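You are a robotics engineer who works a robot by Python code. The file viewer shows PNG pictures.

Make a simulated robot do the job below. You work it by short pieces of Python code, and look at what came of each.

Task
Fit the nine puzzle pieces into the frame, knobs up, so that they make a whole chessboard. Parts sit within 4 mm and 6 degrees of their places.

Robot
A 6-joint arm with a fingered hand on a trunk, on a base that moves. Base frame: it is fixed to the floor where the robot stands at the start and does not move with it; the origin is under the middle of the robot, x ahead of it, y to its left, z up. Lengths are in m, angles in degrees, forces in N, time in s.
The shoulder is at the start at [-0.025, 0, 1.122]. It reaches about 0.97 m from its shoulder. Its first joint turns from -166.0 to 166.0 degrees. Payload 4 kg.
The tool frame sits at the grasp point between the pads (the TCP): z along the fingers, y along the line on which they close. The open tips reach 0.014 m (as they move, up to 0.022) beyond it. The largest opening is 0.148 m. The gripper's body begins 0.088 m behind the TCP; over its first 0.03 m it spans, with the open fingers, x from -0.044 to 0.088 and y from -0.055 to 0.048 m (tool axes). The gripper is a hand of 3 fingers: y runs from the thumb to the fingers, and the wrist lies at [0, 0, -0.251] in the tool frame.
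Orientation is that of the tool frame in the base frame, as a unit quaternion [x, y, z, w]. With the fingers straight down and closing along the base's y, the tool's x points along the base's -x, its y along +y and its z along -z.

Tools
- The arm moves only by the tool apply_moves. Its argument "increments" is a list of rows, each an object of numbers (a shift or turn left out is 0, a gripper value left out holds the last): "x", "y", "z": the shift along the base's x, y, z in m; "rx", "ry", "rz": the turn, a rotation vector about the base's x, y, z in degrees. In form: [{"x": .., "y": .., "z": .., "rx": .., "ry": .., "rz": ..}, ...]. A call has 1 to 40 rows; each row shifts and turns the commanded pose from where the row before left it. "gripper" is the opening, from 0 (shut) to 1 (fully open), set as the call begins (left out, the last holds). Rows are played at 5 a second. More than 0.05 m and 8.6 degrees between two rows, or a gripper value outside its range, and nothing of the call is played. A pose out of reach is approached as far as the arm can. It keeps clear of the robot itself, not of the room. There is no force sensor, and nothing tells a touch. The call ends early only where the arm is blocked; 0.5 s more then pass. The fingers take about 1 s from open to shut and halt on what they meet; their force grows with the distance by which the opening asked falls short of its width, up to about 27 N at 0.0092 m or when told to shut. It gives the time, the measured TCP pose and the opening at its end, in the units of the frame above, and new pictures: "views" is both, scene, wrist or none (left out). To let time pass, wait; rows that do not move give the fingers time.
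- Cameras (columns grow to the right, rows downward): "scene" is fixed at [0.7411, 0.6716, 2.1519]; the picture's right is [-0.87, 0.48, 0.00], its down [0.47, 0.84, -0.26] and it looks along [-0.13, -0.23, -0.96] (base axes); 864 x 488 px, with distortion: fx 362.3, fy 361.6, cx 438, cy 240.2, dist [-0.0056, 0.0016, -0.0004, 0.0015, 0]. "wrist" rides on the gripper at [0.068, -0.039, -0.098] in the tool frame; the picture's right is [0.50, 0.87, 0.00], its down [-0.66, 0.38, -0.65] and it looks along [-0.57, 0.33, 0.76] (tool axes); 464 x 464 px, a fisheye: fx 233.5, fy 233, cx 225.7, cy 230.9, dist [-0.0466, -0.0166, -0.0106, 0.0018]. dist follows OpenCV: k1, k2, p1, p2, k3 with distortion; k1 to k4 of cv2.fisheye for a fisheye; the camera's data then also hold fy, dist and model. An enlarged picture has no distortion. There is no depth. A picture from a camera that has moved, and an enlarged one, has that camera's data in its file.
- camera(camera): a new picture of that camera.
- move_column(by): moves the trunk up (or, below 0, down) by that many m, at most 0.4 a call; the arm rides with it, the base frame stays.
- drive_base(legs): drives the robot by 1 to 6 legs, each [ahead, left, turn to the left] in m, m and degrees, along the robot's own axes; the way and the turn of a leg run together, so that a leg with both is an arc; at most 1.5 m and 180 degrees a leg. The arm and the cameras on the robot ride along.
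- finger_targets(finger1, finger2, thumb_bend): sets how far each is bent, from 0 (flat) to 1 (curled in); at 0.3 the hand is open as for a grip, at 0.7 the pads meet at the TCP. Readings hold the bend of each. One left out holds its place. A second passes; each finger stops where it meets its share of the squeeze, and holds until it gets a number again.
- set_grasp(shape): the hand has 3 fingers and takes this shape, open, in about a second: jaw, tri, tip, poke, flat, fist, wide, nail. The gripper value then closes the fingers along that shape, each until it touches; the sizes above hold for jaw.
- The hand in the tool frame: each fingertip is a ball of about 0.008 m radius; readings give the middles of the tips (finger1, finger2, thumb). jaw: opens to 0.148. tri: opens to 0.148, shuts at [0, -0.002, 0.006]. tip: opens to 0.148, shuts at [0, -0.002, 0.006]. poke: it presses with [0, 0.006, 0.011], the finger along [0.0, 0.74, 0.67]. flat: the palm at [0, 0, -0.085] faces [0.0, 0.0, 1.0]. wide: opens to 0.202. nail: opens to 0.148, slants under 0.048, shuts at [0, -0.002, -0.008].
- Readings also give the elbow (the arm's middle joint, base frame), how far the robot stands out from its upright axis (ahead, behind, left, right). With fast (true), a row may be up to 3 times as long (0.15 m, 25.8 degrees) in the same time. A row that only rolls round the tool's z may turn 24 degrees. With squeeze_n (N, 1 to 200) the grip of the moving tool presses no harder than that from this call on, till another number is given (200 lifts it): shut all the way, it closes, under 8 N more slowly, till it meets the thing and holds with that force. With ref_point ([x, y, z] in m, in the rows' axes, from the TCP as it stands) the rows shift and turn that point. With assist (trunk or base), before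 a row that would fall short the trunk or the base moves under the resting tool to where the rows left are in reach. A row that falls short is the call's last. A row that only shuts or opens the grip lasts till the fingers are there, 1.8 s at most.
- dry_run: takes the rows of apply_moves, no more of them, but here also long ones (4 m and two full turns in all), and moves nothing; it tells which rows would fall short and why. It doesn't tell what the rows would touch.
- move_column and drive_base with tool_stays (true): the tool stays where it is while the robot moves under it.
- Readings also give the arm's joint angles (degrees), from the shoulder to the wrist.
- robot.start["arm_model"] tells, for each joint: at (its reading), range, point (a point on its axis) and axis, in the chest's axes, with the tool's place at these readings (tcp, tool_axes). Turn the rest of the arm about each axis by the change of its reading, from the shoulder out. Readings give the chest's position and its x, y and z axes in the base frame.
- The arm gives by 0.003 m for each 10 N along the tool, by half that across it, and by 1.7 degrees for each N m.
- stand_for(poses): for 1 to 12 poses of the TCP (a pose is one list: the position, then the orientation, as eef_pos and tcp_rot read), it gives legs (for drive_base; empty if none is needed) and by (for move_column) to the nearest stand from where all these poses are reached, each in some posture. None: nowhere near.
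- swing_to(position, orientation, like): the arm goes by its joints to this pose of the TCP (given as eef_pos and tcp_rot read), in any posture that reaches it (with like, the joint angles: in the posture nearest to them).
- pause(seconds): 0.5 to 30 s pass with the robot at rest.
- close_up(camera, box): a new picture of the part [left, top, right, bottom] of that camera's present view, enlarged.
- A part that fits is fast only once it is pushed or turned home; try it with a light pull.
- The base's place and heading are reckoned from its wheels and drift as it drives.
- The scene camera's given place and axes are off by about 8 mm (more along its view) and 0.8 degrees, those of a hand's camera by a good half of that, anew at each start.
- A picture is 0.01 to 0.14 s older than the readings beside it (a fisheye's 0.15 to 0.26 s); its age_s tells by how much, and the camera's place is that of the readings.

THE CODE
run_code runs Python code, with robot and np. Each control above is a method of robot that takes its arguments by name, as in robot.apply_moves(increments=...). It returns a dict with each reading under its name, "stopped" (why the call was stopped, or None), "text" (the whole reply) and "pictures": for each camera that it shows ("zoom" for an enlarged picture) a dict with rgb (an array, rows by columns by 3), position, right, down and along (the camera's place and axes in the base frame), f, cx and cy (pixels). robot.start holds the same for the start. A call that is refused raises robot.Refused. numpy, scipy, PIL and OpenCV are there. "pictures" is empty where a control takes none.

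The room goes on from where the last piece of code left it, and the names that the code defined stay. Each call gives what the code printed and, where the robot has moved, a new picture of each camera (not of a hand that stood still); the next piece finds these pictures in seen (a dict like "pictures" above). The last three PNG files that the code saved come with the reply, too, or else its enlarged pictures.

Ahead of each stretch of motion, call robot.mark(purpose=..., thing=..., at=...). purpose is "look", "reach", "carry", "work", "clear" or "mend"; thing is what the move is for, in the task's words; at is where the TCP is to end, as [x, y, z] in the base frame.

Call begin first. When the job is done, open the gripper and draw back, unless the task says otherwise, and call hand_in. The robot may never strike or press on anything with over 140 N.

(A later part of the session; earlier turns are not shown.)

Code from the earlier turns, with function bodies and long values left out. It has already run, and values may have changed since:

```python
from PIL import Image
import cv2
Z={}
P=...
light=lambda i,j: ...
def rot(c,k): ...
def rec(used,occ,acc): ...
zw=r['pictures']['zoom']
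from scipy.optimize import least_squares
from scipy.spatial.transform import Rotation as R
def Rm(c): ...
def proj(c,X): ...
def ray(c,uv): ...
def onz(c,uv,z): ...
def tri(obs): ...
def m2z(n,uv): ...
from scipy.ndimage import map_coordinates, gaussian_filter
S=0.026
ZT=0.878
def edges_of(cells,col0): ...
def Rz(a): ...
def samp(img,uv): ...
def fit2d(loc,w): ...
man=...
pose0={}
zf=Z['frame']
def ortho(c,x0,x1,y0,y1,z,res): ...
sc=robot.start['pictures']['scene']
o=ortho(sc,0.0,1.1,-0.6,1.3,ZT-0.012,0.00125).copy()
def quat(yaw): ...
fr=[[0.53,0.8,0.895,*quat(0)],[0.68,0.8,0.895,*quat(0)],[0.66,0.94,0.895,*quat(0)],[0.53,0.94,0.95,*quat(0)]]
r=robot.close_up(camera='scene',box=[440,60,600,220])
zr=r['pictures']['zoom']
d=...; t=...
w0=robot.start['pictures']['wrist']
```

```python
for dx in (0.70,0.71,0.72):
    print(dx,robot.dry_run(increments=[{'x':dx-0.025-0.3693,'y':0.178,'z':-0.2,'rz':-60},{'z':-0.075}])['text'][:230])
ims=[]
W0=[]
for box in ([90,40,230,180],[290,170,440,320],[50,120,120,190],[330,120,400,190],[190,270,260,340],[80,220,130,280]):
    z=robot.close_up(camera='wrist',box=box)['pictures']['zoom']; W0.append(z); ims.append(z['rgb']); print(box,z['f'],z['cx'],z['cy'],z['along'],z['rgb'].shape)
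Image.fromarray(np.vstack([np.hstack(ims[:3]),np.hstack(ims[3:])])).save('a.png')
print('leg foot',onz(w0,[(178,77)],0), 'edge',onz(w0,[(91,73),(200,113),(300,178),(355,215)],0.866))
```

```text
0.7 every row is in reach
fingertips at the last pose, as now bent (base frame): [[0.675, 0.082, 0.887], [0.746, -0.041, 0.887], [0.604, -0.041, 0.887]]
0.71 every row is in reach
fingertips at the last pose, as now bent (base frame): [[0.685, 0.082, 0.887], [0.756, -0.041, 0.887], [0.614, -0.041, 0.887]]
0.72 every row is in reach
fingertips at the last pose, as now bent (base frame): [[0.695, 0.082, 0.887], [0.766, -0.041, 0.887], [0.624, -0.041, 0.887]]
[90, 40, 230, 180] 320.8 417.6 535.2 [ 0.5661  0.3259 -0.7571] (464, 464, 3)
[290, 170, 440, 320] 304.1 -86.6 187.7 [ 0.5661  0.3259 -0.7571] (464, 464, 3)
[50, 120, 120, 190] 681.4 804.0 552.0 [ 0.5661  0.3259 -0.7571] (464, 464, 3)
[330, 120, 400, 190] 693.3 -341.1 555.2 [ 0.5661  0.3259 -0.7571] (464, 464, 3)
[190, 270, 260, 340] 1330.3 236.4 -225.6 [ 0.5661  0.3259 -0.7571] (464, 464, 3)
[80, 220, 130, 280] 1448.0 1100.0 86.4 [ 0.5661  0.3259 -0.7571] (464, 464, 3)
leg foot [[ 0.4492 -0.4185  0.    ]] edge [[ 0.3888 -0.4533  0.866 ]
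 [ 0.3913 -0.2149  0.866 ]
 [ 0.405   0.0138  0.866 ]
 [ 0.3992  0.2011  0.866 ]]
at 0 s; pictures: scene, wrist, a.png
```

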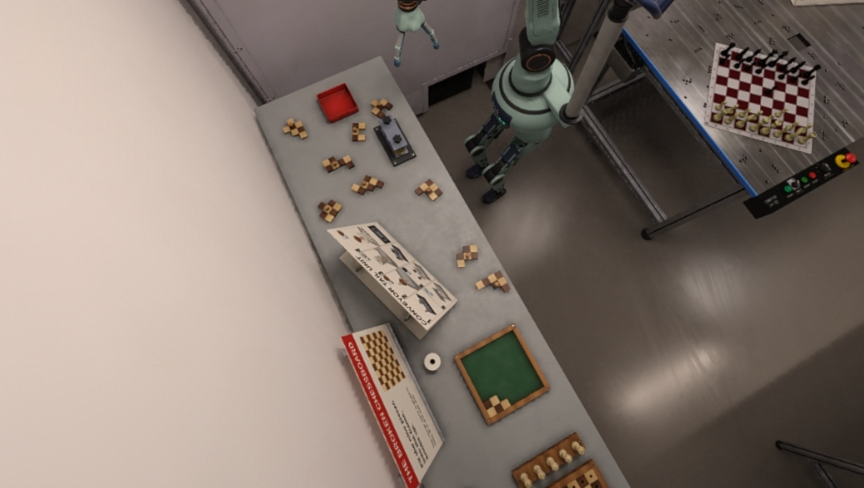

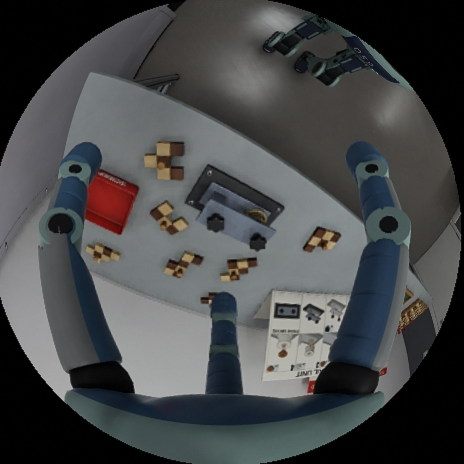

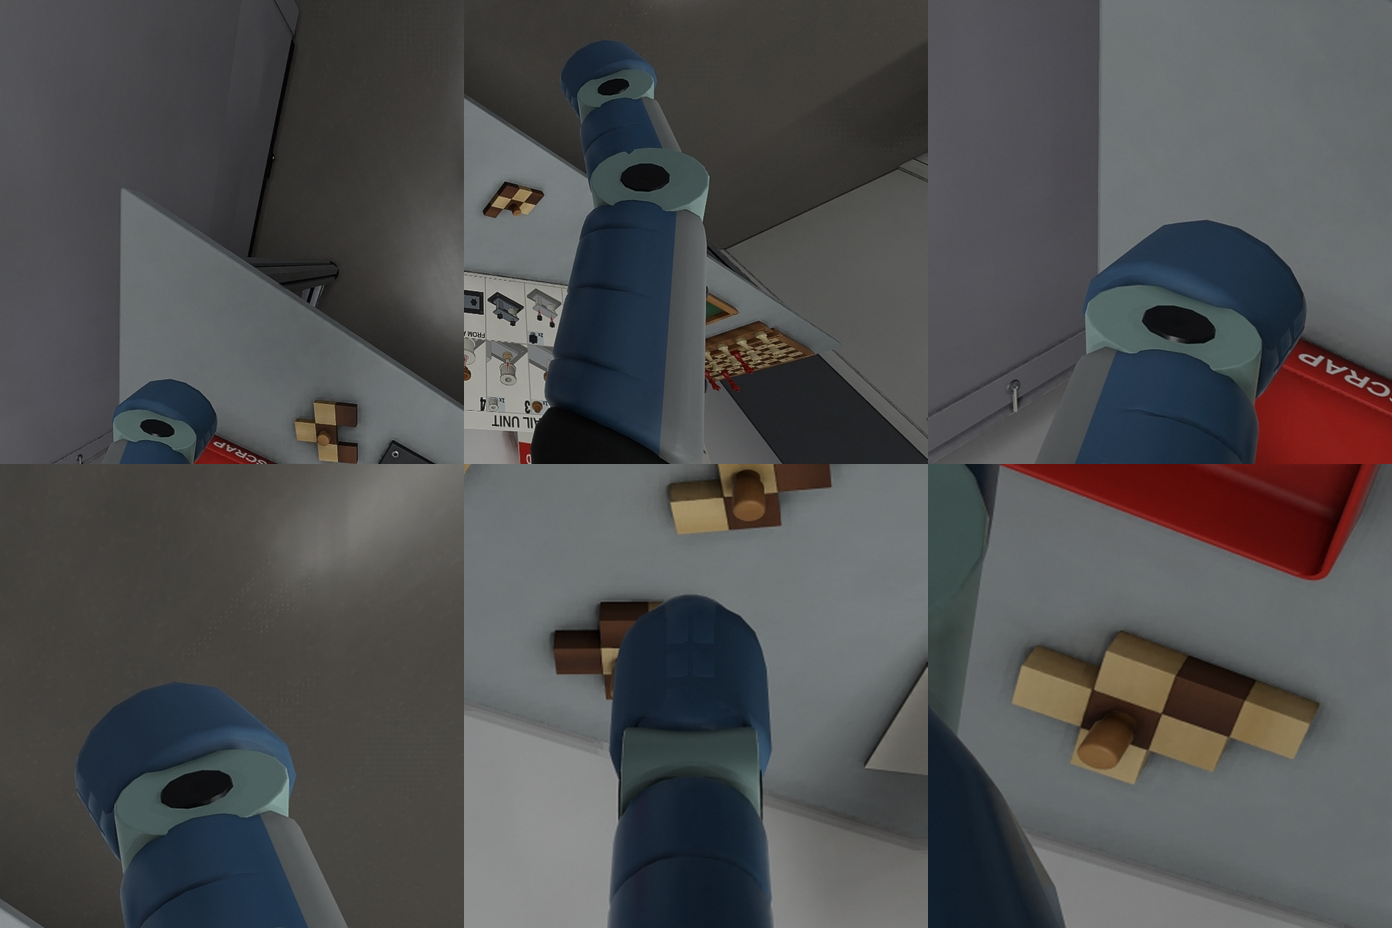

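```python
lib=r'''
def T_(Rm_,p):
    T=np.eye(4); T[:3,:3]=Rm_; T[:3,3]=p; return T
def V2T(v): return T_(R.from_rotvec(v[3:6]).as_matrix(),v[:3])
def T2V(T): return np.r_[T[:3,3],R.from_matrix(T[:3,:3]).as_rotvec()]
inv=np.linalg.inv
def app(T,X): return X@T[:3,:3].T+T[:3,3]
def camT(c): return T_(Rm(c).T,c['position'])
def planar(x,y,z,yaw): return T_(Rz(yaw),[x,y,z])
def yawof(T): return np.degrees(np.arctan2(T[1,0],T[0,0]))
def wrap(a): return (a+180)%360-180
def pc(c,q):   # camera-frame points to pixels
    cc=dict(c); cc.update(position=np.zeros(3),right=[1,0,0],down=[0,1,0],along=[0,0,1]); sh=q.shape[:-1]
    return proj(cc,q.reshape(-1,3)).reshape(*sh,2)
def prep(c):
    if 'F' not in c: c['F']=cv2.GaussianBlur(c['rgb'].astype(np.float32),(0,0),0.6)
    return c
def feats_piece(cells,col0,ns=5):
    # rows: mx,my (in squares), nx,ny, kind (0 inner light->dark, 1 outer light, 2 outer dark)
    inner,outer=edges_of(cells,col0); F=[]
    for e in inner+outer:
        m,n=e[0],e[1]; t=np.array([-n[1],n[0]]); kind=0 if len(e)==2 else (1 if e[2] else 2)
        for s in np.linspace(-.36,.36,ns): F.append([*(m+s*t),*n,kind])
    return np.array(F)
def geo(F,S_=None,ins=None,bias=0.):
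    S_=G['S'] if S_ is None else S_; ins=G['ins'] if ins is None else ins
    off=np.where(F[:,4]==0,bias,-ins)
    return np.c_[F[:,:2]*S_+F[:,2:4]*off[:,None],np.zeros(len(F))],np.c_[F[:,2:4],np.zeros(len(F))]
def hid_cyl(X,C,base,r,h):
    # X points, C camera, in a frame with z up; hidden by an upright cylinder?
    d=C-X; hid=np.zeros(len(X),bool)
    for z in np.linspace(0,h,8):
        t=(base[2]+z-X[:,2])/d[:,2]; q=X+d*t[:,None]
        hid|=(t>=-1e-9)&(t<1)&(np.hypot(q[:,0]-base[0],q[:,1]-base[1])<r)
    return hid
def hid_cells(X,C,cells,mar=0.0015):
    # X, C in the piece's frame; hidden by its slab?
    d=C-X; hid=np.zeros(len(X),bool); S_=G['S']
    for z in np.linspace(-G['th'],0,5):
        t=(z-X[:,2])/d[:,2]; q=X+d*t[:,None]
        for i,j in cells: hid|=(t>0)&(t<1)&(np.abs(q[:,0]-i*S_)<S_/2+mar)&(np.abs(q[:,1]+j*S_)<S_/2+mar)
    return hid
def profiles(pics,Tco,X,N,w,span=0.0016,step=None):
    step=step or max(w/30,0.00005); s=np.arange(-w-8*step,w+8.01*step,step); tt=np.linspace(-span,span,7)
    Tn=np.c_[-N[:,1],N[:,0],np.zeros(len(N))]
    Q=app(Tco,X[:,None,None,:]+s[None,:,None,None]*N[:,None,None,:]+tt[None,None,:,None]*Tn[:,None,None,:])
    out=np.full((len(X),len(s),3),np.nan); best=np.zeros(len(X)); mmpx=np.zeros(len(X))
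    for c in pics:
        prep(c); uv=pc(c,Q); H,W=c['rgb'].shape[:2]
        ok=((uv[...,0]>2)&(uv[...,0]<W-3)&(uv[...,1]>2)&(uv[...,1]<H-3)&(Q[...,2]>0.01)).all((1,2))&(c['f']>best)
        if not ok.any(): continue
        u=uv[ok]; out[ok]=np.stack([samp(c['F'][...,k],u).mean(2) for k in range(3)],-1); best[ok]=c['f']
        a=u[:,-1,3]-u[:,0,3]; b=u[:,len(s)//2,-1]-u[:,len(s)//2,0]; b/=np.linalg.norm(b,axis=1)[:,None]
        mmpx[ok]=(s[-1]-s[0])/np.abs(a[:,0]*b[:,1]-a[:,1]*b[:,0])
    return s,out,mmpx
from scipy.ndimage import gaussian_filter1d
def woody(c): return (c[0]>1.12*c[2]+2) and (c[0]>=c[1]*1.02)
def measure(pics,Tco,X,N,kind,w,vis=None):
    s,pr,mmpx=profiles(pics,Tco,X,N,w); step=s[1]-s[0]; off=np.full(len(X),np.nan); Cc=inv(Tco)[:3,3]
    for k in range(len(X)):
        if (vis is not None and not vis[k]) or np.isnan(pr[k]).any(): continue
        p=pr[k]; sg=max(1.0,0.7*mmpx[k]/step); d=gaussian_filter1d(p,sg,axis=0,order=1,mode='nearest')
        g=-(d[:,0]+d[:,1]) if kind[k]==0 else np.linalg.norm(d,axis=1)
        if kind[k] in(1,2,3) and (Cc-X[k])@N[k]>0.004: g=np.abs(d[:,0]+d[:,1])
        m=8+np.argmax(g[8:-8])
        if g[m]<=0 or g[m]<g[m-1] or g[m]<g[m+1]: continue
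        h=int(min(max(3.5*sg,0.0005/step),1e3)); a=p[max(m-h,0)]; b=p[min(m+h,len(s)-1)]
        if not woody(a): continue
        if kind[k]==0:
            if not woody(b) or a[1]<1.5*b[1] or a[1]/a[0]<0.70: continue
        else:
            if np.linalg.norm(a-b)<7 or b[2]>1.25*b[0] and b[2]>b[1]: continue
            if kind[k]==1 and a[1]/a[0]<0.70: continue
            if kind[k]==2 and a[1]/a[0]>0.74: continue
        off[k]=s[m]+step*0.5*(g[m-1]-g[m+1])/(g[m-1]-2*g[m]+g[m+1]-1e-12)
    ok=~np.isnan(off); q=app(Tco,X[ok]+N[ok]*off[ok,None]); q/=np.linalg.norm(q,axis=1)[:,None]
    return np.where(ok)[0],q
def resid(Tco,X,N,rays):   # mm, across the line of sight
    Pc=app(Tco,X); D=np.c_[-N[:,1],N[:,0],np.zeros(len(N))]@Tco[:3,:3].T
    n=np.cross(Pc,D); n/=np.linalg.norm(n,axis=1)[:,None]
    return (n*rays).sum(1)*np.linalg.norm(Pc,axis=1)*1000
FP={n:feats_piece(*P[n]) for n in P}
def fit_piece(n,pics,Twc,Two,ws=(0.008,0.004,0.002,0.001,0.0007),dof=3,occ=None,F=None,knob=True):
    F=FP[n] if F is None else F; X,N=geo(F); Two=Two.copy()
    for w in ws:
        Tco=inv(Twc)@Two; C=inv(Tco)[:3,3]
        vis=~hid_cyl(X,C,np.zeros(3),G['kr']+0.002,G['kh']+0.001) if knob else np.ones(len(X),bool)
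        if occ: vis&=~occ(app(Two,X),Twc[:3,3])
        if w>0.0025: vis&=(F[:,4]==0)|(((C-X)*N).sum(1)<0)
        idx,rays=measure(pics,Tco,X,N,F[:,4],w,vis)
        if len(idx)<8: return Two,dict(n=len(idx),rms=9.9,idx=idx,rays=rays)
        df=dof if w<0.0045 else min(dof,3)
        def D(v): 
            u=np.zeros(6); u[[0,1,5,2,3,4][:df]]=v; return V2T(u)
        r=least_squares(lambda v:resid(Tco@D(v),X[idx],N[idx],rays),np.zeros(df),loss='cauchy',f_scale=max(w*120,0.08),x_scale=[.001,.001,.02,.001,.02,.02][:df])
        Two=Two@D(r.x)
    e=r.fun; return Two,dict(n=len(idx),rms=round(1.48*float(np.median(np.abs(e))),3),idx=idx,rays=rays,e=e)
def zoom_at(cam,full,Twc,Xw,pad=6,minbox=0):
    uv=pc(full,app(inv(Twc),Xw)); lo=uv.min(0)-pad; hi=uv.max(0)+pad; H,W=full['rgb'].shape[:2]
    c=(lo+hi)/2; h=max((hi-lo).max(),minbox)/2
    box=[int(max(c[0]-h,0)),int(max(c[1]-h,0)),int(min(c[0]+h,W)),int(min(c[1]+h,H))]
    return robot.close_up(camera=cam,box=box)['pictures']['zoom']
def outline(n,Two):
    X,N=geo(FP[n]); return app(Two,X)
def overlay(c,Twc,items,sc_=2):
    im=cv2.resize(c['rgb'],None,fx=sc_,fy=sc_,interpolation=cv2.INTER_CUBIC).copy()
    for Xw,col in items:
        q=app(inv(Twc),Xw); q=q[q[:,2]>0.01]
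        for u in (pc(c,q)+0.5)*sc_-0.5:
            if np.abs(u).max()<5000: cv2.circle(im,(int(round(u[0]*16)),int(round(u[1]*16))),24,col,-1,cv2.LINE_AA,4)
    return im
'''
exec(lib)
G=dict(S=0.0255,ins=0.0004,th=0.012,kr=0.007,kh=0.02)
TS={}
Tsc=camT(sc)
for n,p in pose0.items():
    T,inf=fit_piece(n,[Z[n]],Tsc,planar(p[0],p[1],ZT,p[2]),ws=(0.003,0.002,0.0015))
    F=FP[n][inf['idx']]; Tco=inv(Tsc)@T
    def f(v):
        X,N=geo(F,v[3],v[4],v[5]); return resid(Tco@V2T(np.r_[v[0],v[1],0,0,0,v[2]]),X,N,inf['rays'])
    r=least_squares(f,[0,0,0,.0255,.0004,0],loss='cauchy',f_scale=.15,x_scale=.001)
    TS[n]=T; print(n,T[:2,3],round(yawof(T),2),inf['n'],inf['rms'],'S,ins,bias',r.x[3:]*1000,1.48*np.median(abs(r.fun)))
VIEWS=[]
Twc=camT(w0); v=dict(Tn=Twc,stand=0,pics=[],fits={}); ims=[]
for n in 'ABCDEG':
    z=zoom_at('wrist',w0,Twc,outline(n,TS[n]),pad=10,minbox=60); v['pics'].append(z)
    T,inf=fit_piece(n,[z],Twc,TS[n],ws=(0.012,0.012,0.008,0.004,0.002,0.001)); v['fits'][n]=(T,inf)
    print(n,T[:2,3],round(yawof(T),2),inf['n'],inf['rms']); ims.append(overlay(z,Twc,[(outline(n,T),(255,0,0))],1))
VIEWS.append(v)
Image.fromarray(np.vstack([np.hstack(ims[:3]),np.hstack(ims[3:])])).save('a.png')
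```

```text
A [ 0.8529 -0.327 ] 177.18 101 0.67 S,ins,bias [26.0314  0.4013 -0.012 ] 0.08563024034720818
B [ 0.5063 -0.2419] 113.66 87 0.436 S,ins,bias [25.8285  0.3833 -0.067 ] 0.1441185899339018
C [ 0.6424 -0.1849] 152.67 74 0.388 S,ins,bias [25.847   0.334  -0.1785] 0.10862386698397992
D [ 0.7742 -0.0904] -178.22 101 0.417 S,ins,bias [25.82    0.3441 -0.0722] 0.08808376684723584
E [0.7106 0.038 ] 127.27 100 0.285 S,ins,bias [25.7357  0.4015 -0.1157] 0.12975918430273203
F [0.8744 0.0607] 120.13 96 0.325 S,ins,bias [25.8587  0.4438 -0.0911] 0.11016980517857818
G [0.5107 0.1816] 102.29 93 0.2 S,ins,bias [25.742   0.5071 -0.2034] 0.09458128620579351
H [0.5089 0.4698] 155.97 59 0.154 S,ins,bias [25.5685  0.4196 -0.2842] 0.08435975616450861
I [0.4724 0.6078] 179.21 93 0.184 S,ins,bias [25.5425  0.4225 -0.2366] 0.06766137953252767
A [ 0.8448 -0.3153] 177.13 95 0.176
B [ 0.5024 -0.2332] 113.59 79 0.236
C [ 0.6363 -0.1778] 152.32 73 0.208
D [ 0.7669 -0.085 ] -178.18 94 0.058
E [0.7042 0.04  ] 127.49 95 0.097
G [0.5065 0.1797] 102.52 87 0.336
at 0 s; pictures: a.png
```

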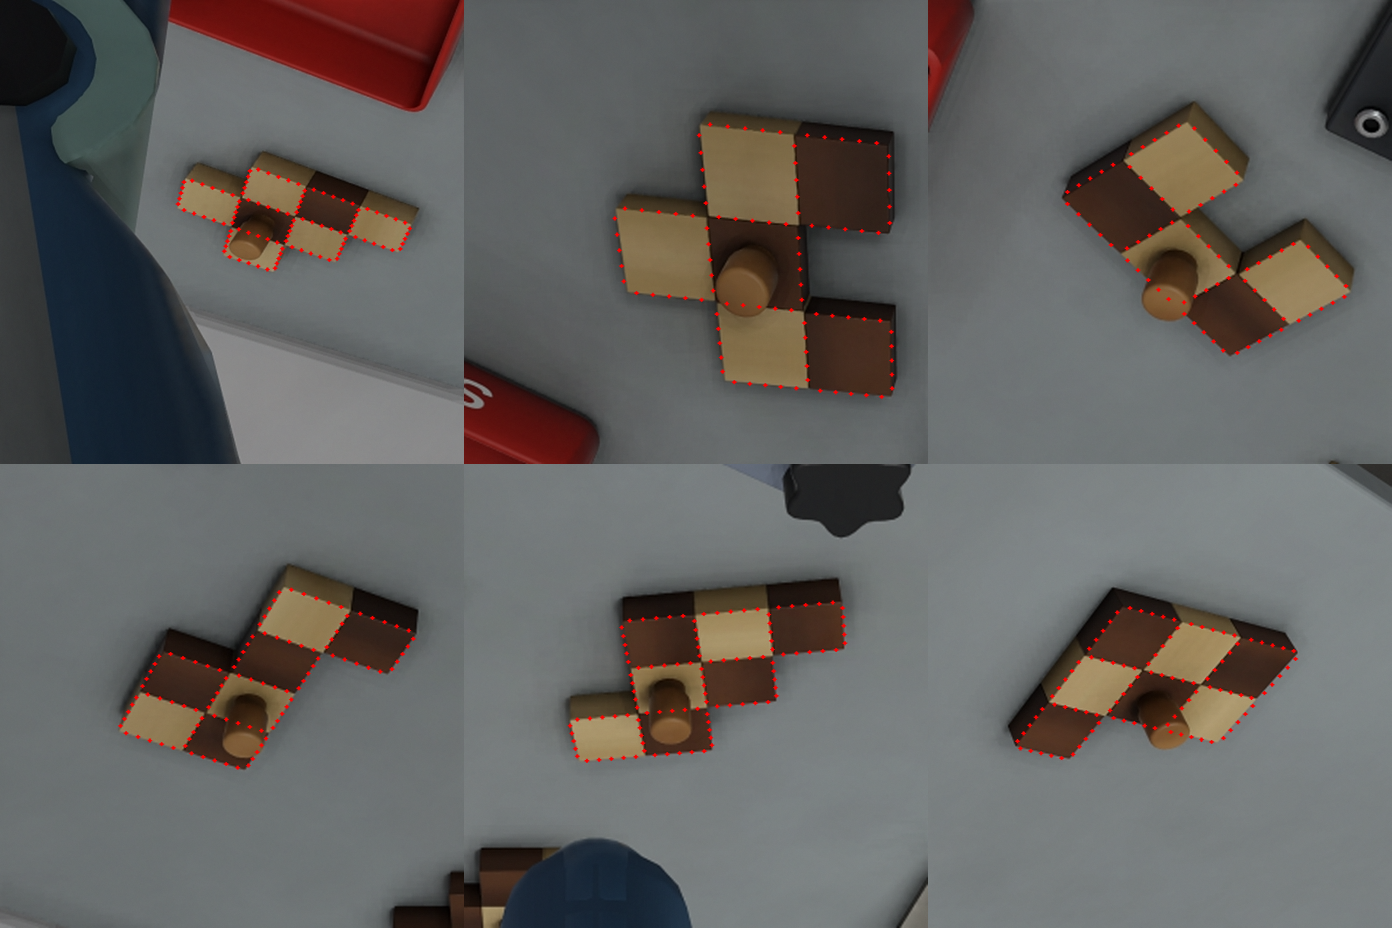

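```python
lib2=r'''
R0=R.from_quat([0,1,0,0])
def Ryaw(y): return R.from_euler('z',y,degrees=True)*R0
def toolT(r): return T_(R.from_quat(r['tcp_rot']).as_matrix(),r['eef_pos'])
def hyaw(r): return wrap(yawof(toolT(r))-180)
def show(r):
    print('t',r['time'],'pos',r['eef_pos'],'yaw %.2f'%hyaw(r),'rot',r['tcp_rot'],'open',r['opening'],'base',r['robot x, y, heading'],'j',r['joint angles'],'stop',r['stopped'])
def curve(pts,rad=0.05):
    pts=[np.array(p,float) for p in pts]; out=[pts[0]]
    for a,b,c in zip(pts,pts[1:],pts[2:]):
        la,lc=np.linalg.norm(b-a),np.linalg.norm(c-b)
        p=b+(a-b)/la*min(rad,la*(0.6 if a is pts[0] else 0.5)); q=b+(c-b)/lc*min(rad,lc*(0.6 if c is pts[-1] else 0.5))
        for t in np.linspace(0,1,15): out.append((1-t)**2*p+2*t*(1-t)*b+t*t*q)
    out.append(pts[-1]); out=np.array(out); s=np.r_[0,np.cumsum(np.linalg.norm(np.diff(out,axis=0),axis=1))]
    return out,s
def rows_for(pts,rv,vmax=0.042,wmax=7.5,rad=0.05,turn=(0,1),nmin=2,acc=3):
    # rv: whole turn (rotation vector, degrees), made between the given shares of the time
    c,s=curve(pts,rad); rv=np.array(rv,float)
    for n in range(nmin,41):
        k=np.arange(n); v=np.minimum(np.minimum((k+0.7)/acc,(n-k-0.3)/acc),1); u=np.r_[0,np.cumsum(v)]/v.sum()
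        p=np.c_[[np.interp(u*s[-1],s,c[:,i]) for i in range(3)]].T; d=np.diff(p,axis=0)
        t=np.clip((np.arange(n+1)/n-turn[0])/(turn[1]-turn[0]),0,1); t=0.5*t+0.5*t*t*(3-2*t); dr=np.diff(t)[:,None]*rv
        if np.linalg.norm(d,axis=1).max()<=vmax and np.linalg.norm(dr,axis=1).max()<=wmax: break
    return [dict(zip(('x','y','z','rx','ry','rz'),map(float,np.r_[a,b]))) for a,b in zip(d,dr)]
LOG=[]
def do(rows,gripper=None,**kw):
    global cur
    if gripper is not None: rows=[dict(r_,gripper=gripper) for r_ in rows]
    before=cur; cur=robot.apply_moves(increments=rows,**kw); LOG.append((before,rows,cur)); show(cur); return cur
def turn_to(yaw):
    dy=wrap(yaw-hyaw(cur)); tilt=(Ryaw(hyaw(cur))*R.from_quat(cur['tcp_rot']).inv()).as_rotvec(degrees=True)
    return dy,tilt
def drive(x,y):
    global cur
    bx,by,h=cur['robot x, y, heading']; d=Rz(-np.radians(h))[:2,:2]@[x-bx,y-by]
    cur=robot.drive_base(legs=[[float(d[0]),float(d[1]),float(-h) if abs(h)>1.5 else 0.0]]); G['stand']=G.get('stand',0)+1; show(cur); return cur
def full(): return robot.camera(camera='wrist')['pictures']['wrist']
'''
exec(lib2)
cur=robot.start
robot.mark(purpose='reach',thing='puzzle piece A (far right of the bench)',at=[0.848,-0.32,0.897])
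r=drive(0.215,-0.22); print(r['text'])
f1=full(); Twc=camT(f1); v=dict(Tn=Twc,stand=G['stand'],pics=[],fits={},r=cur); ims=[]
for n in 'ABCDE':
    T0=VIEWS[0]['fits'][n][0]
    z=zoom_at('wrist',f1,Twc,outline(n,T0),pad=10,minbox=60); v['pics'].append(z)
    T,inf=fit_piece(n,[z],Twc,T0,ws=(0.012,0.012,0.008,0.004,0.002,0.001)); v['fits'][n]=(T,inf)
    print(n,T[:2,3],round(yawof(T),2),inf['n'],inf['rms']); ims.append(overlay(z,Twc,[(outline(n,T),(255,0,0))],1))
ims.append(f1['rgb'])
VIEWS.append(v)
Image.fromarray(np.vstack([np.hstack(ims[:3]),np.hstack(ims[3:])])).save('a.png')
```

```text
t 3.0 pos [0.5731, -0.3935, 1.1685] yaw -0.34 rot [0.003, 1.0, 0.0, -0.001] open 0.1482 base [0.2045, -0.2176, -0.3] j [26.9, 1.3, 0.0, 99.3, 3.7, 72.5, -117.8] stop None
time: 3.0
eef_pos: [0.5731, -0.3935, 1.1685]
tcp_rot: [0.003, 1.0, 0.0, -0.001]
opening: 0.1482
shape: jaw
bend: [0.3, 0.3, 0.3]
fingertips: [[0.071, 0.0411, 0.0056], [-0.0711, 0.0414, 0.0057], [-0.0007, -0.0818, 0.006]]
joint angles: [26.9, 1.3, 0.0, 99.3, 3.7, 72.5, -117.8]
elbow: [0.2709, -0.2369, 1.4861]
trunk travel left (down, up): [-0.272, 0.045]
robot x, y, heading: [0.2045, -0.2176, -0.3]
stands out: [0.452, 0.28, 0.35, 0.269]
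chest position: [0.1505, -0.2143, 1.1266]
chest axes: [[0.9908, -0.0046, -0.135], [0.0047, 1.0, -0.0001], [0.135, -0.0005, 0.9908]]
A [ 0.8462 -0.3171] 177.14 97 0.1
B [ 0.5055 -0.2364] 113.34 72 0.501
C [ 0.6388 -0.1804] 152.41 75 0.24
D [ 0.7691 -0.0869] -178.25 97 0.119
E [0.7064 0.0374] 127.46 89 0.085
at 3 s; pictures: scene, wrist, a.png
```

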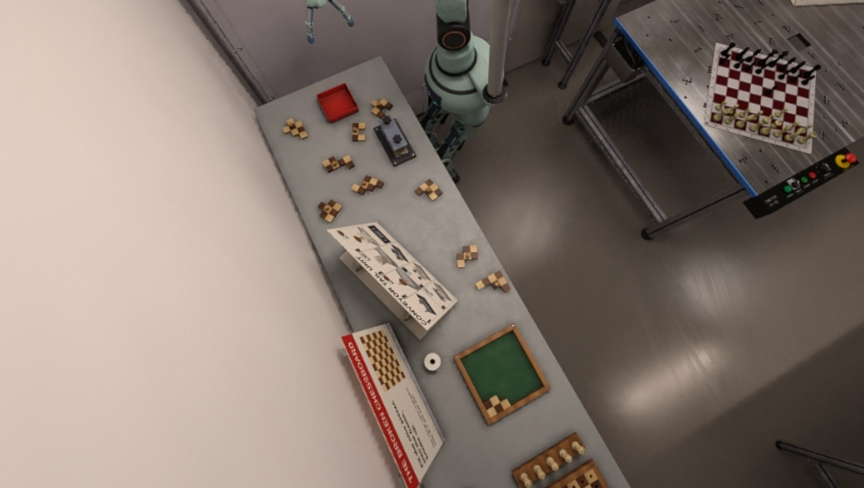

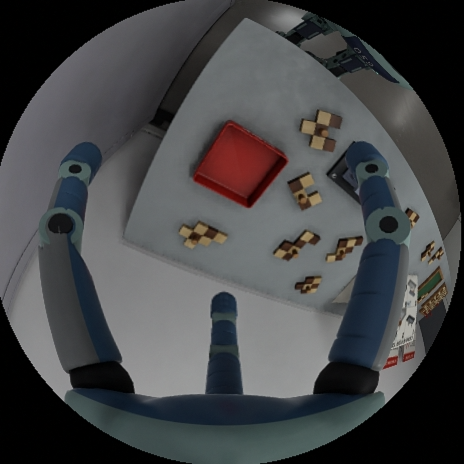

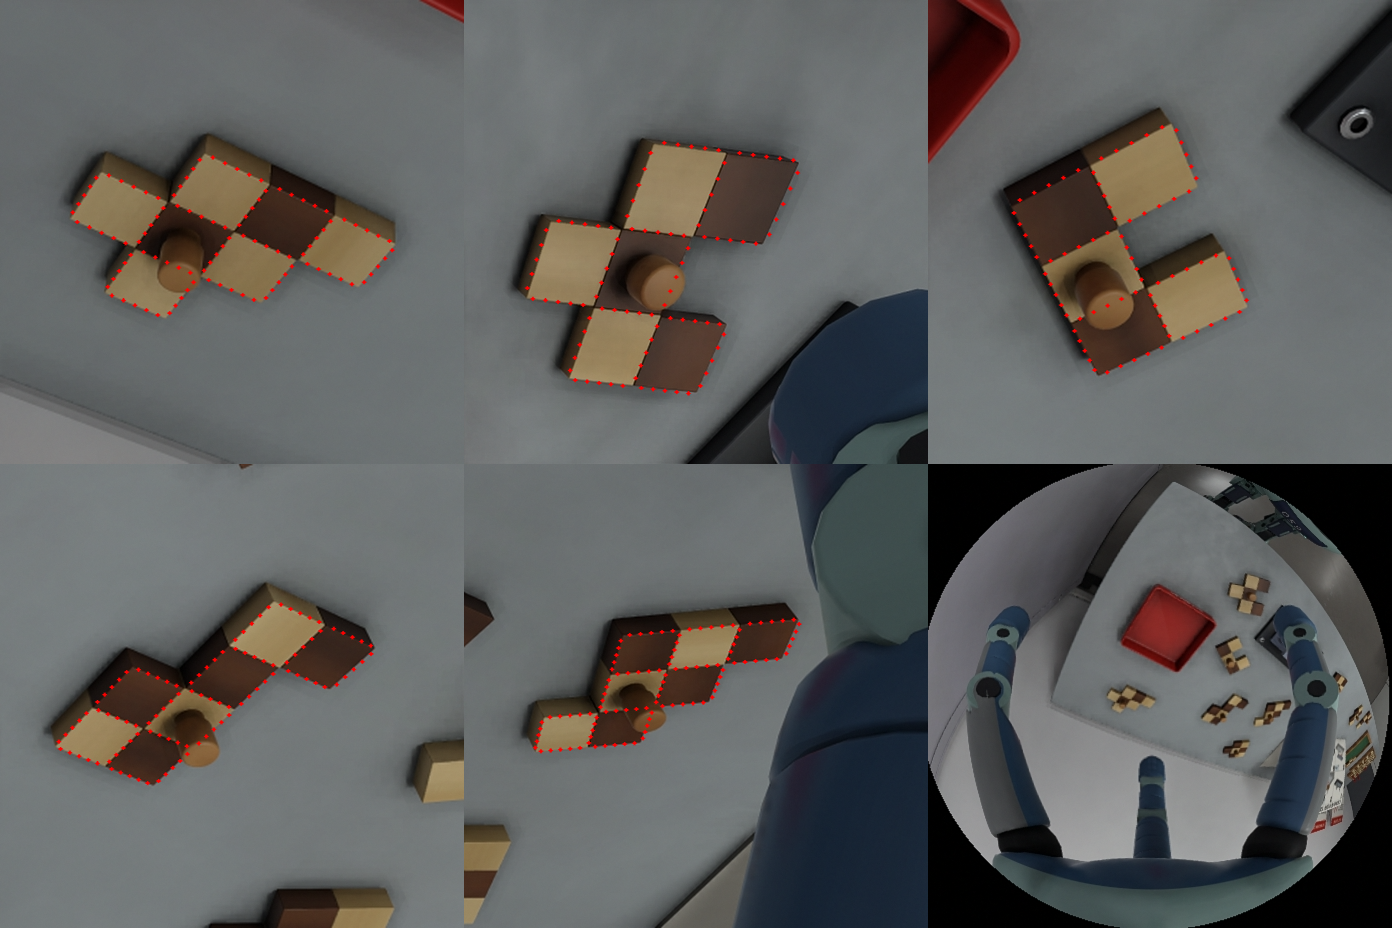

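```python
robot.mark(purpose='reach',thing='puzzle piece A (far right of the bench)',at=[0.846,-0.318,0.897])
rows=rows_for([cur['eef_pos'],[0.835,-0.321,1.0],[0.846,-0.318,0.95]],[0,0,-60-hyaw(cur)],rad=0.08,turn=(0,0.9))
print(len(rows),robot.dry_run(increments=rows)['text'])
do(rows,gripper=0.27); print(cur['fingertips'],cur['chest position'],cur['bend'])
f2=full(); Twc=camT(f2); v=dict(Tn=Twc,stand=G['stand'],pics=[],fits={},r=cur); ims=[]
for n in 'ACDB':
    T0=VIEWS[1]['fits'][n][0]
    try: z=zoom_at('wrist',f2,Twc,outline(n,T0),pad=10,minbox=60)
    except Exception as e: print(n,e); continue
    v['pics'].append(z)
    T,inf=fit_piece(n,[z],Twc,T0,ws=(0.012,0.012,0.008,0.004,0.002,0.001)); v['fits'][n]=(T,inf)
    print(n,T[:2,3],round(yawof(T),2),inf['n'],inf['rms']); ims.append(overlay(z,Twc,[(outline(n,T),(255,0,0))],1))
VIEWS.append(v)
Image.fromarray(np.hstack(ims)).save('a.png')
```

```text
12 every row is in reach
fingertips at the last pose, as now bent (base frame): [[0.846, -0.237, 0.944], [0.917, -0.36, 0.944], [0.775, -0.361, 0.944]]
Traceback (most recent call last):
  File "code11", line 4, in <module>
    do(rows,gripper=0.27); print(cur['fingertips'],cur['chest position'],cur['bend'])
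    ~~^^^^^^^^^^^^^^^^^^^
Refused: a row must be an object with the names that the interface gives
at 3 s; pictures: scene, wrist
```

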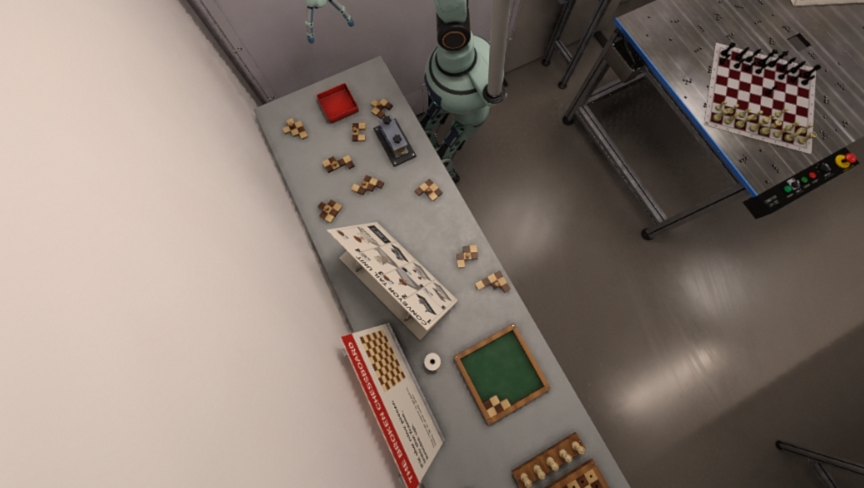

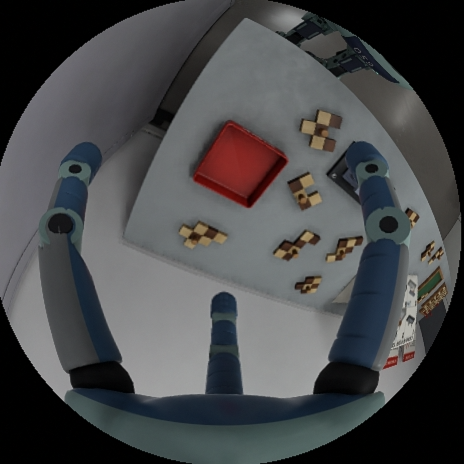

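```python
def do(rows,gripper=None,**kw):
    global cur
    if gripper is not None: kw['gripper']=gripper
    before=cur; cur=robot.apply_moves(increments=rows,**kw); LOG.append((before,rows,cur)); show(cur); return cur
do(rows,gripper=0.27); print(cur['fingertips'],cur['chest position'],cur['bend'])
f2=full(); Twc=camT(f2); v=dict(Tn=Twc,stand=G['stand'],pics=[],fits={},r=cur); ims=[]
for n in 'ACDB':
    T0=VIEWS[1]['fits'][n][0]
    try: z=zoom_at('wrist',f2,Twc,outline(n,T0),pad=10,minbox=60)
    except Exception as e: print(n,e); continue
    v['pics'].append(z)
    T,inf=fit_piece(n,[z],Twc,T0,ws=(0.012,0.012,0.008,0.004,0.002,0.001)); v['fits'][n]=(T,inf)
    print(n,T[:2,3],round(yawof(T),2),inf['n'],inf['rms']); ims.append(overlay(z,Twc,[(outline(n,T),(255,0,0))],1))
VIEWS.append(v)
Image.fromarray(np.hstack(ims)).save('a.png')
```

```text
t 5.9 pos [0.8486, -0.3181, 0.9504] yaw -59.90 rot [0.499, 0.866, -0.001, 0.0] open 0.0398 base [0.2046, -0.2177, -0.3] j [8.8, 50.7, 0.0, 52.2, 1.2, 69.6, -39.5] stop None
[[0.0247, 0.014, 0.0063], [-0.0244, 0.0141, 0.0058], [-0.0002, -0.0279, 0.0058]] [0.151, -0.2145, 1.1267] [0.59, 0.59, 0.59]
A [ 0.8464 -0.3142] 177.2 41 0.077
C [ 0.6388 -0.1804] 152.41 0 9.9
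D [ 0.7691 -0.0869] -178.25 4 9.9
B [ 0.5055 -0.2364] 113.34 0 9.9
at 6 s; pictures: scene, wrist, a.png
```

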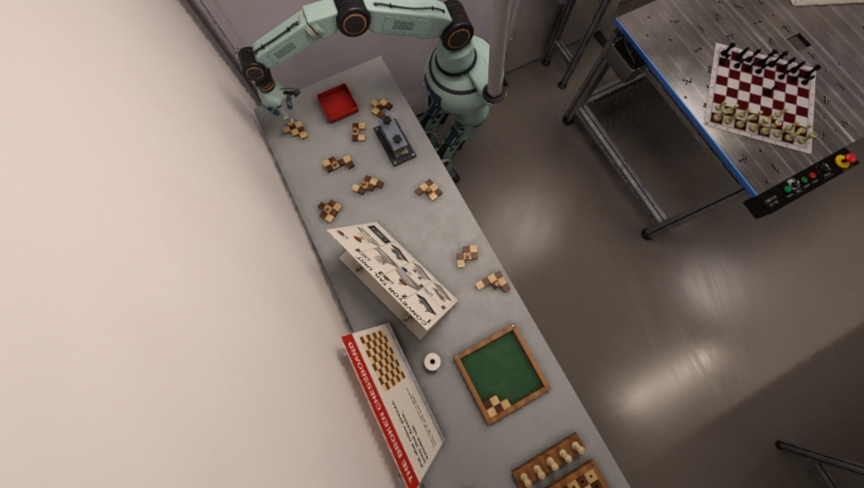

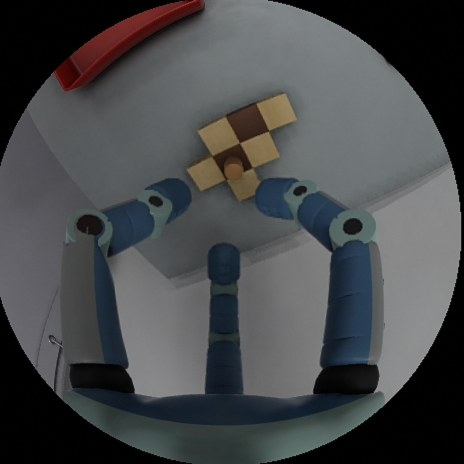

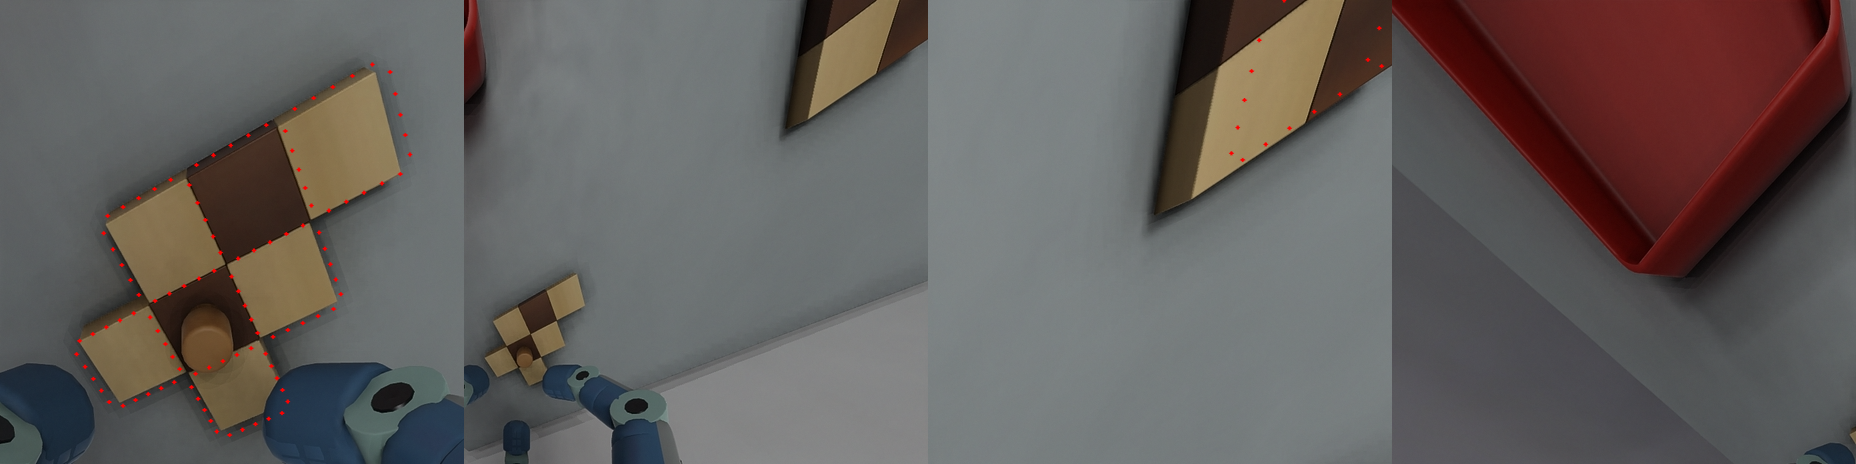

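```python
def fit6(n,pics,Twc,Two,ws=(0.006,0.004,0.004,0.002,0.0012,0.0008,0.0006),dofs=(4,4,6,6,6,6,6),occ=None,F=None,knob=True):
    F=FP[n] if F is None else F; X,N=geo(F); Two=Two.copy()
    for w,df in zip(ws,dofs):
        Tco=inv(Twc)@Two; C=inv(Tco)[:3,3]
        vis=~hid_cyl(X,C,np.zeros(3),G['kr']+0.002,G['kh']+0.001) if knob else np.ones(len(X),bool)
        if occ: vis&=~occ(app(Two,X),Twc[:3,3])
        if w>0.0025: vis&=(F[:,4]==0)|(((C-X)*N).sum(1)<0)
        idx,rays=measure(pics,Tco,X,N,F[:,4],w,vis)
        if len(idx)<10: return Two,dict(n=len(idx),rms=9.9,idx=idx,rays=rays)
        def D(v): 
            u=np.zeros(6); u[[0,1,5,2,3,4][:df]]=v; return V2T(u)
        r=least_squares(lambda v:resid(Tco@D(v),X[idx],N[idx],rays),np.zeros(df),loss='cauchy',f_scale=max(w*120,0.06),x_scale=[.001,.001,.02,.001,.02,.02][:df])
        Two=Two@D(r.x)
    e=r.fun; return Two,dict(n=len(idx),rms=round(1.48*float(np.median(np.abs(e))),3),idx=idx,rays=rays,e=e)
def tilt(T): return np.degrees(T[:2,2]).round(2)
v=VIEWS[2]; v['fits']={'A':fit6('A',v['pics'][:1],v['Tn'],v['fits']['A'][0])}
for v in VIEWS[:2]:
    for n in v['fits']: v['fits'][n]=fit6(n,v['pics'],v['Tn'],v['fits'][n][0],ws=(0.003,0.002,0.0012,0.001),dofs=(4,4,4,4))
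for v in VIEWS:
    for n,(T,inf) in v['fits'].items(): print(n,T[:3,3],round(yawof(T),2),tilt(T),inf['n'],inf['rms'],'cam z',v['Tn'][2,3])
def ba0():
    ns=sorted({n for v in VIEWS for n in v['fits']})
    x0=np.r_[np.zeros(6),0.025,0.0004,0,0.875,np.zeros(3),np.concatenate([[*VIEWS[0]['fits'][n][0][:2,3],np.radians(yawof(VIEWS[0]['fits'][n][0]))] for n in ns])]
    def f(x):
        out=[x[:3]/0.005*0.1,x[3:6]/0.008*0.1,x[10:12]/0.003*0.1,[x[12]/0.005*0.1]]
        for v in VIEWS:
            Tc=v['Tn']@V2T(x[:6])
            if v['stand']==0: Tc=planar(x[10],x[11],0,x[12])@Tc
            for n,(T,inf) in v['fits'].items():
                k=13+3*ns.index(n); X,N=geo(FP[n][inf['idx']],x[6],x[7],x[8])
                out.append(resid(inv(Tc)@planar(x[k],x[k+1],x[9],x[k+2]),X,N,inf['rays']))
        return np.concatenate(out)
    r=least_squares(f,x0,x_scale=0.001); r=least_squares(f,r.x,loss='cauchy',f_scale=0.15,x_scale=0.001)
    print('cam d',r.x[:3]*1000,np.degrees(r.x[3:6]),'S,ins,bias',r.x[6:9]*1000,'ZT',r.x[9],'stand',r.x[10:13],'rms',1.48*np.median(abs(r.fun)))
    for i,n in enumerate(ns): print(n,r.x[13+3*i:15+3*i],np.degrees(r.x[15+3*i]))
    return r.x
x=ba0()
zt=robot.close_up(camera='wrist',box=[140,140,320,300])['pictures']['zoom']
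tips=app(toolT(cur),np.array(cur['fingertips']))
Image.fromarray(np.hstack([overlay(VIEWS[2]['pics'][0],Twc,[(outline('A',VIEWS[2]['fits']['A'][0]),(255,0,0))],2),overlay(zt,Twc,[(tips,(255,0,0))],2)])).save('a.png')
```

```text
A [ 0.8459 -0.3155  0.8772] 177.09 [0. 0.] 95 0.153 cam z 1.2656
B [ 0.5046 -0.2333  0.8738] 113.6 [0. 0.] 84 0.108 cam z 1.2656
C [ 0.6396 -0.1772  0.8741] 152.47 [0. 0.] 73 0.096 cam z 1.2656
D [ 0.7669 -0.085   0.878 ] -178.18 [0. 0.] 94 0.058 cam z 1.2656
E [0.7059 0.0413 0.8762] 127.56 [0. 0.] 95 0.095 cam z 1.2656
G [0.5097 0.186  0.8715] 102.69 [0. 0.] 91 0.129 cam z 1.2656
A [ 0.8475 -0.3166  0.8766] 177.19 [0. 0.] 97 0.149 cam z 1.266
B [ 0.5056 -0.2334  0.8724] 113.53 [0. 0.] 72 0.127 cam z 1.266
C [ 0.6404 -0.1775  0.8737] 152.55 [0. 0.] 75 0.116 cam z 1.266
D [ 0.7706 -0.0849  0.8757] -177.96 [0. 0.] 98 0.137 cam z 1.266
E [0.708  0.0403 0.8755] 127.78 [0. 0.] 94 0.131 cam z 1.266
A [ 0.8499 -0.3155  0.8676] 177.0 [-0.02  0.6 ] 96 0.054 cam z 1.0467
cam d [-263.4085 -217.4677   -0.2194] [  0.3873  38.538  -44.5096] S,ins,bias [26.0934  0.4522 -0.1535] ZT 0.7214746847200942 stand [-0.0927 -0.2804  0.0006] rms 0.09211896738663859
A [ 0.5706 -0.3824] 235.97585966121443
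B [ 0.317  -0.6394] 172.45158358035798
C [ 0.3392 -0.4917] 211.33213283999734
D [ 0.3265 -0.3277] -119.43988256660415
E [ 0.1829 -0.3161] 186.16631073603887
G [-0.0465 -0.4149] 161.39129428562222
at 6 s; pictures: a.png
```

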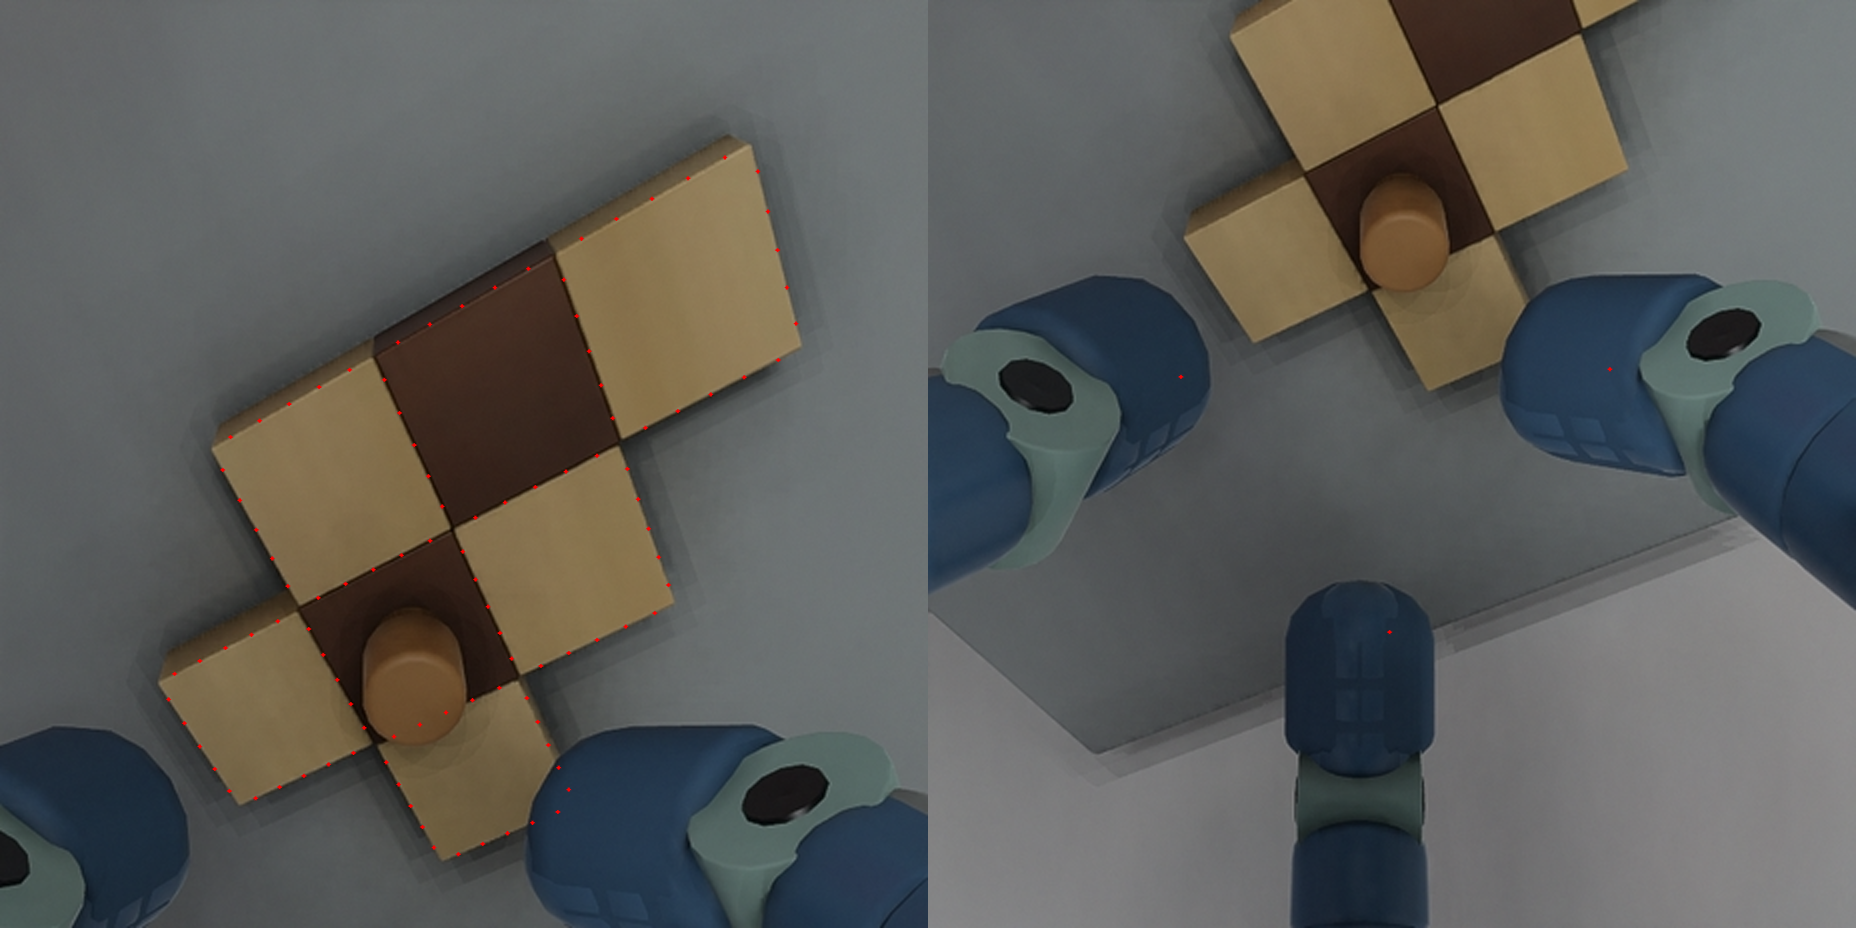

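```python
def tip_rays(z,cen,angs,rmax):
    im=cv2.GaussianBlur(z['rgb'].astype(np.float32),(0,0),0.7); b=(im[...,2]-im[...,0])/(im[...,2]+im[...,0]+1); pts=[]
    for a in np.radians(angs):
        s=np.arange(0,rmax,0.1); uv=np.array(cen)+s[:,None]*[np.cos(a),np.sin(a)]; p=samp(b,uv); q=samp(im[...,0],uv)
        k=np.argmax(p<0.15); lo=max(k-30,0); g=np.gradient(q)[lo:k+30]; pts.append(uv[lo+np.argmax(g)])
    cc=dict(z); cc.update(position=np.zeros(3),right=[1,0,0],down=[0,1,0],along=[0,0,1]); return np.array(pts),ray(cc,pts)
tp=[tip_rays(zt,(104,180),np.arange(-70,50,8),70),tip_rays(zt,(325,180),np.arange(130,250,8),70),tip_rays(zt,(215,325),np.arange(-170,-9,10),70)]
Tt=toolT(cur); tipsw=app(Tt,np.array(cur['fingertips'])); order=[2,0,1]
print(pc(zt,app(inv(VIEWS[2]['Tn']),tipsw)))
TIPOBS=[(app(inv(VIEWS[2]['Tn']),tipsw[[order[i]]])[0],tp[i][1]) for i in range(3)]
def rob(e,c): return np.sign(e)*c*np.sqrt(np.log1p((e/c)**2))
def ba0():
    ns=sorted({n for v in VIEWS for n in v['fits']}); nv=len(VIEWS)
    x0=np.r_[np.zeros(6),0.026,0.0004,0,0.865,0.008,np.zeros(6*nv),np.concatenate([[*VIEWS[0]['fits'][n][0][:2,3],np.radians(yawof(VIEWS[0]['fits'][n][0]))] for n in ns])]
    def f(x):
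        out=[x[:3]/0.005,x[3:6]/0.008]; D=V2T(x[:6])
        for c,rays in TIPOBS: out.append((np.linalg.norm(np.cross(app(inv(D),c[None]),rays),axis=1)-x[10])/0.001)
        for i,v in enumerate(VIEWS):
            e=x[11+6*i:17+6*i]; out.append(e/([.003,.003,.0005,.002,.002,.005] if v['stand']==0 else [.0005,.0005,.0005,.002,.002,.002]))
            Tc=v['Tn']@D; Tc=T_(R.from_rotvec(e[3:]).as_matrix()@Tc[:3,:3],Tc[:3,3]+e[:3])
            for n,(T,inf) in v['fits'].items():
                k=11+6*nv+3*ns.index(n); X,N=geo(FP[n][inf['idx']],x[6],x[7],x[8])
                out.append(rob(resid(inv(Tc)@planar(x[k],x[k+1],x[9],x[k+2]),X,N,inf['rays']),0.15)/0.2)
        return np.concatenate(out)
    r=least_squares(f,x0,x_scale=0.001); sd=np.sqrt(np.diag(inv(r.jac.T@r.jac)))
    print('cam d',r.x[:3]*1000,np.degrees(r.x[3:6]),'S,ins,bias',r.x[6:9]*1000,'ZT',r.x[9],'rtip',r.x[10]); print('sd',sd[:11]*1000); print(r.x[11:11+6*nv].reshape(-1,6)*1000)
    for i,n in enumerate(ns): k=11+6*nv+3*i; print(n,r.x[k:k+2],np.degrees(r.x[k+2]))
    print(r.fun[6:52].round(2))
    return r.x
x=ba0()
im=overlay(zt,VIEWS[2]['Tn']@V2T(x[:6]),[(tipsw,(255,0,0))],2)
for p_,_ in tp:
    for u in p_: cv2.circle(im,(int(u[0]*2+1),int(u[1]*2+1)),2,(255,255,0),-1)
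Image.fromarray(im).save('a.png')
```

```text
[[340.4741 184.1333]
 [230.3245 315.5484]
 [125.9718 187.8922]]
cam d [ 4.6756 -0.0632  6.6159] [ 0.4699 -0.264   0.8121] S,ins,bias [26.0906  0.4566 -0.1455] ZT 0.8576943164388328 rtip 0.009177183613850087
sd [0.3578 0.4653 1.8652 1.3935 2.6978 2.8583 0.0532 0.0156 0.0149 1.6149 0.2654]
[[-0.9036  7.7068  0.6902 -0.1527 -1.285  -2.882 ]
 [ 0.6099 -0.5837 -0.5606 -0.245   0.7247 -1.5887]
 [-0.5827  0.3686 -0.1272  0.9431  1.     -0.3868]]
A [ 0.8555 -0.3131] 176.18776291933213
B [ 0.5064 -0.2229] 112.6456706399371
C [ 0.6452 -0.1678] 151.54387819294473
D [ 0.7804 -0.0746] -179.40455920556684
E [0.7183 0.0557] 126.17412562897265
G [0.5177 0.2048] 101.47445505511926
[ 1.17  1.04  0.69  0.43  0.24  0.11 -0.09 -0.21 -0.23 -0.32 -0.52 -0.55 -0.82 -0.76 -0.9   0.67  0.51  0.38  0.21 -0.02 -0.6  -0.39 -0.53 -0.62
 -0.55 -0.58 -0.47 -0.16 -0.21 -0.04  0.9   0.9   0.99  0.68  0.42  0.06 -0.01 -0.46 -0.44 -0.62 -0.23 -0.31 -0.01  0.15  0.34  0.4 ]
at 6 s; pictures: a.png
```

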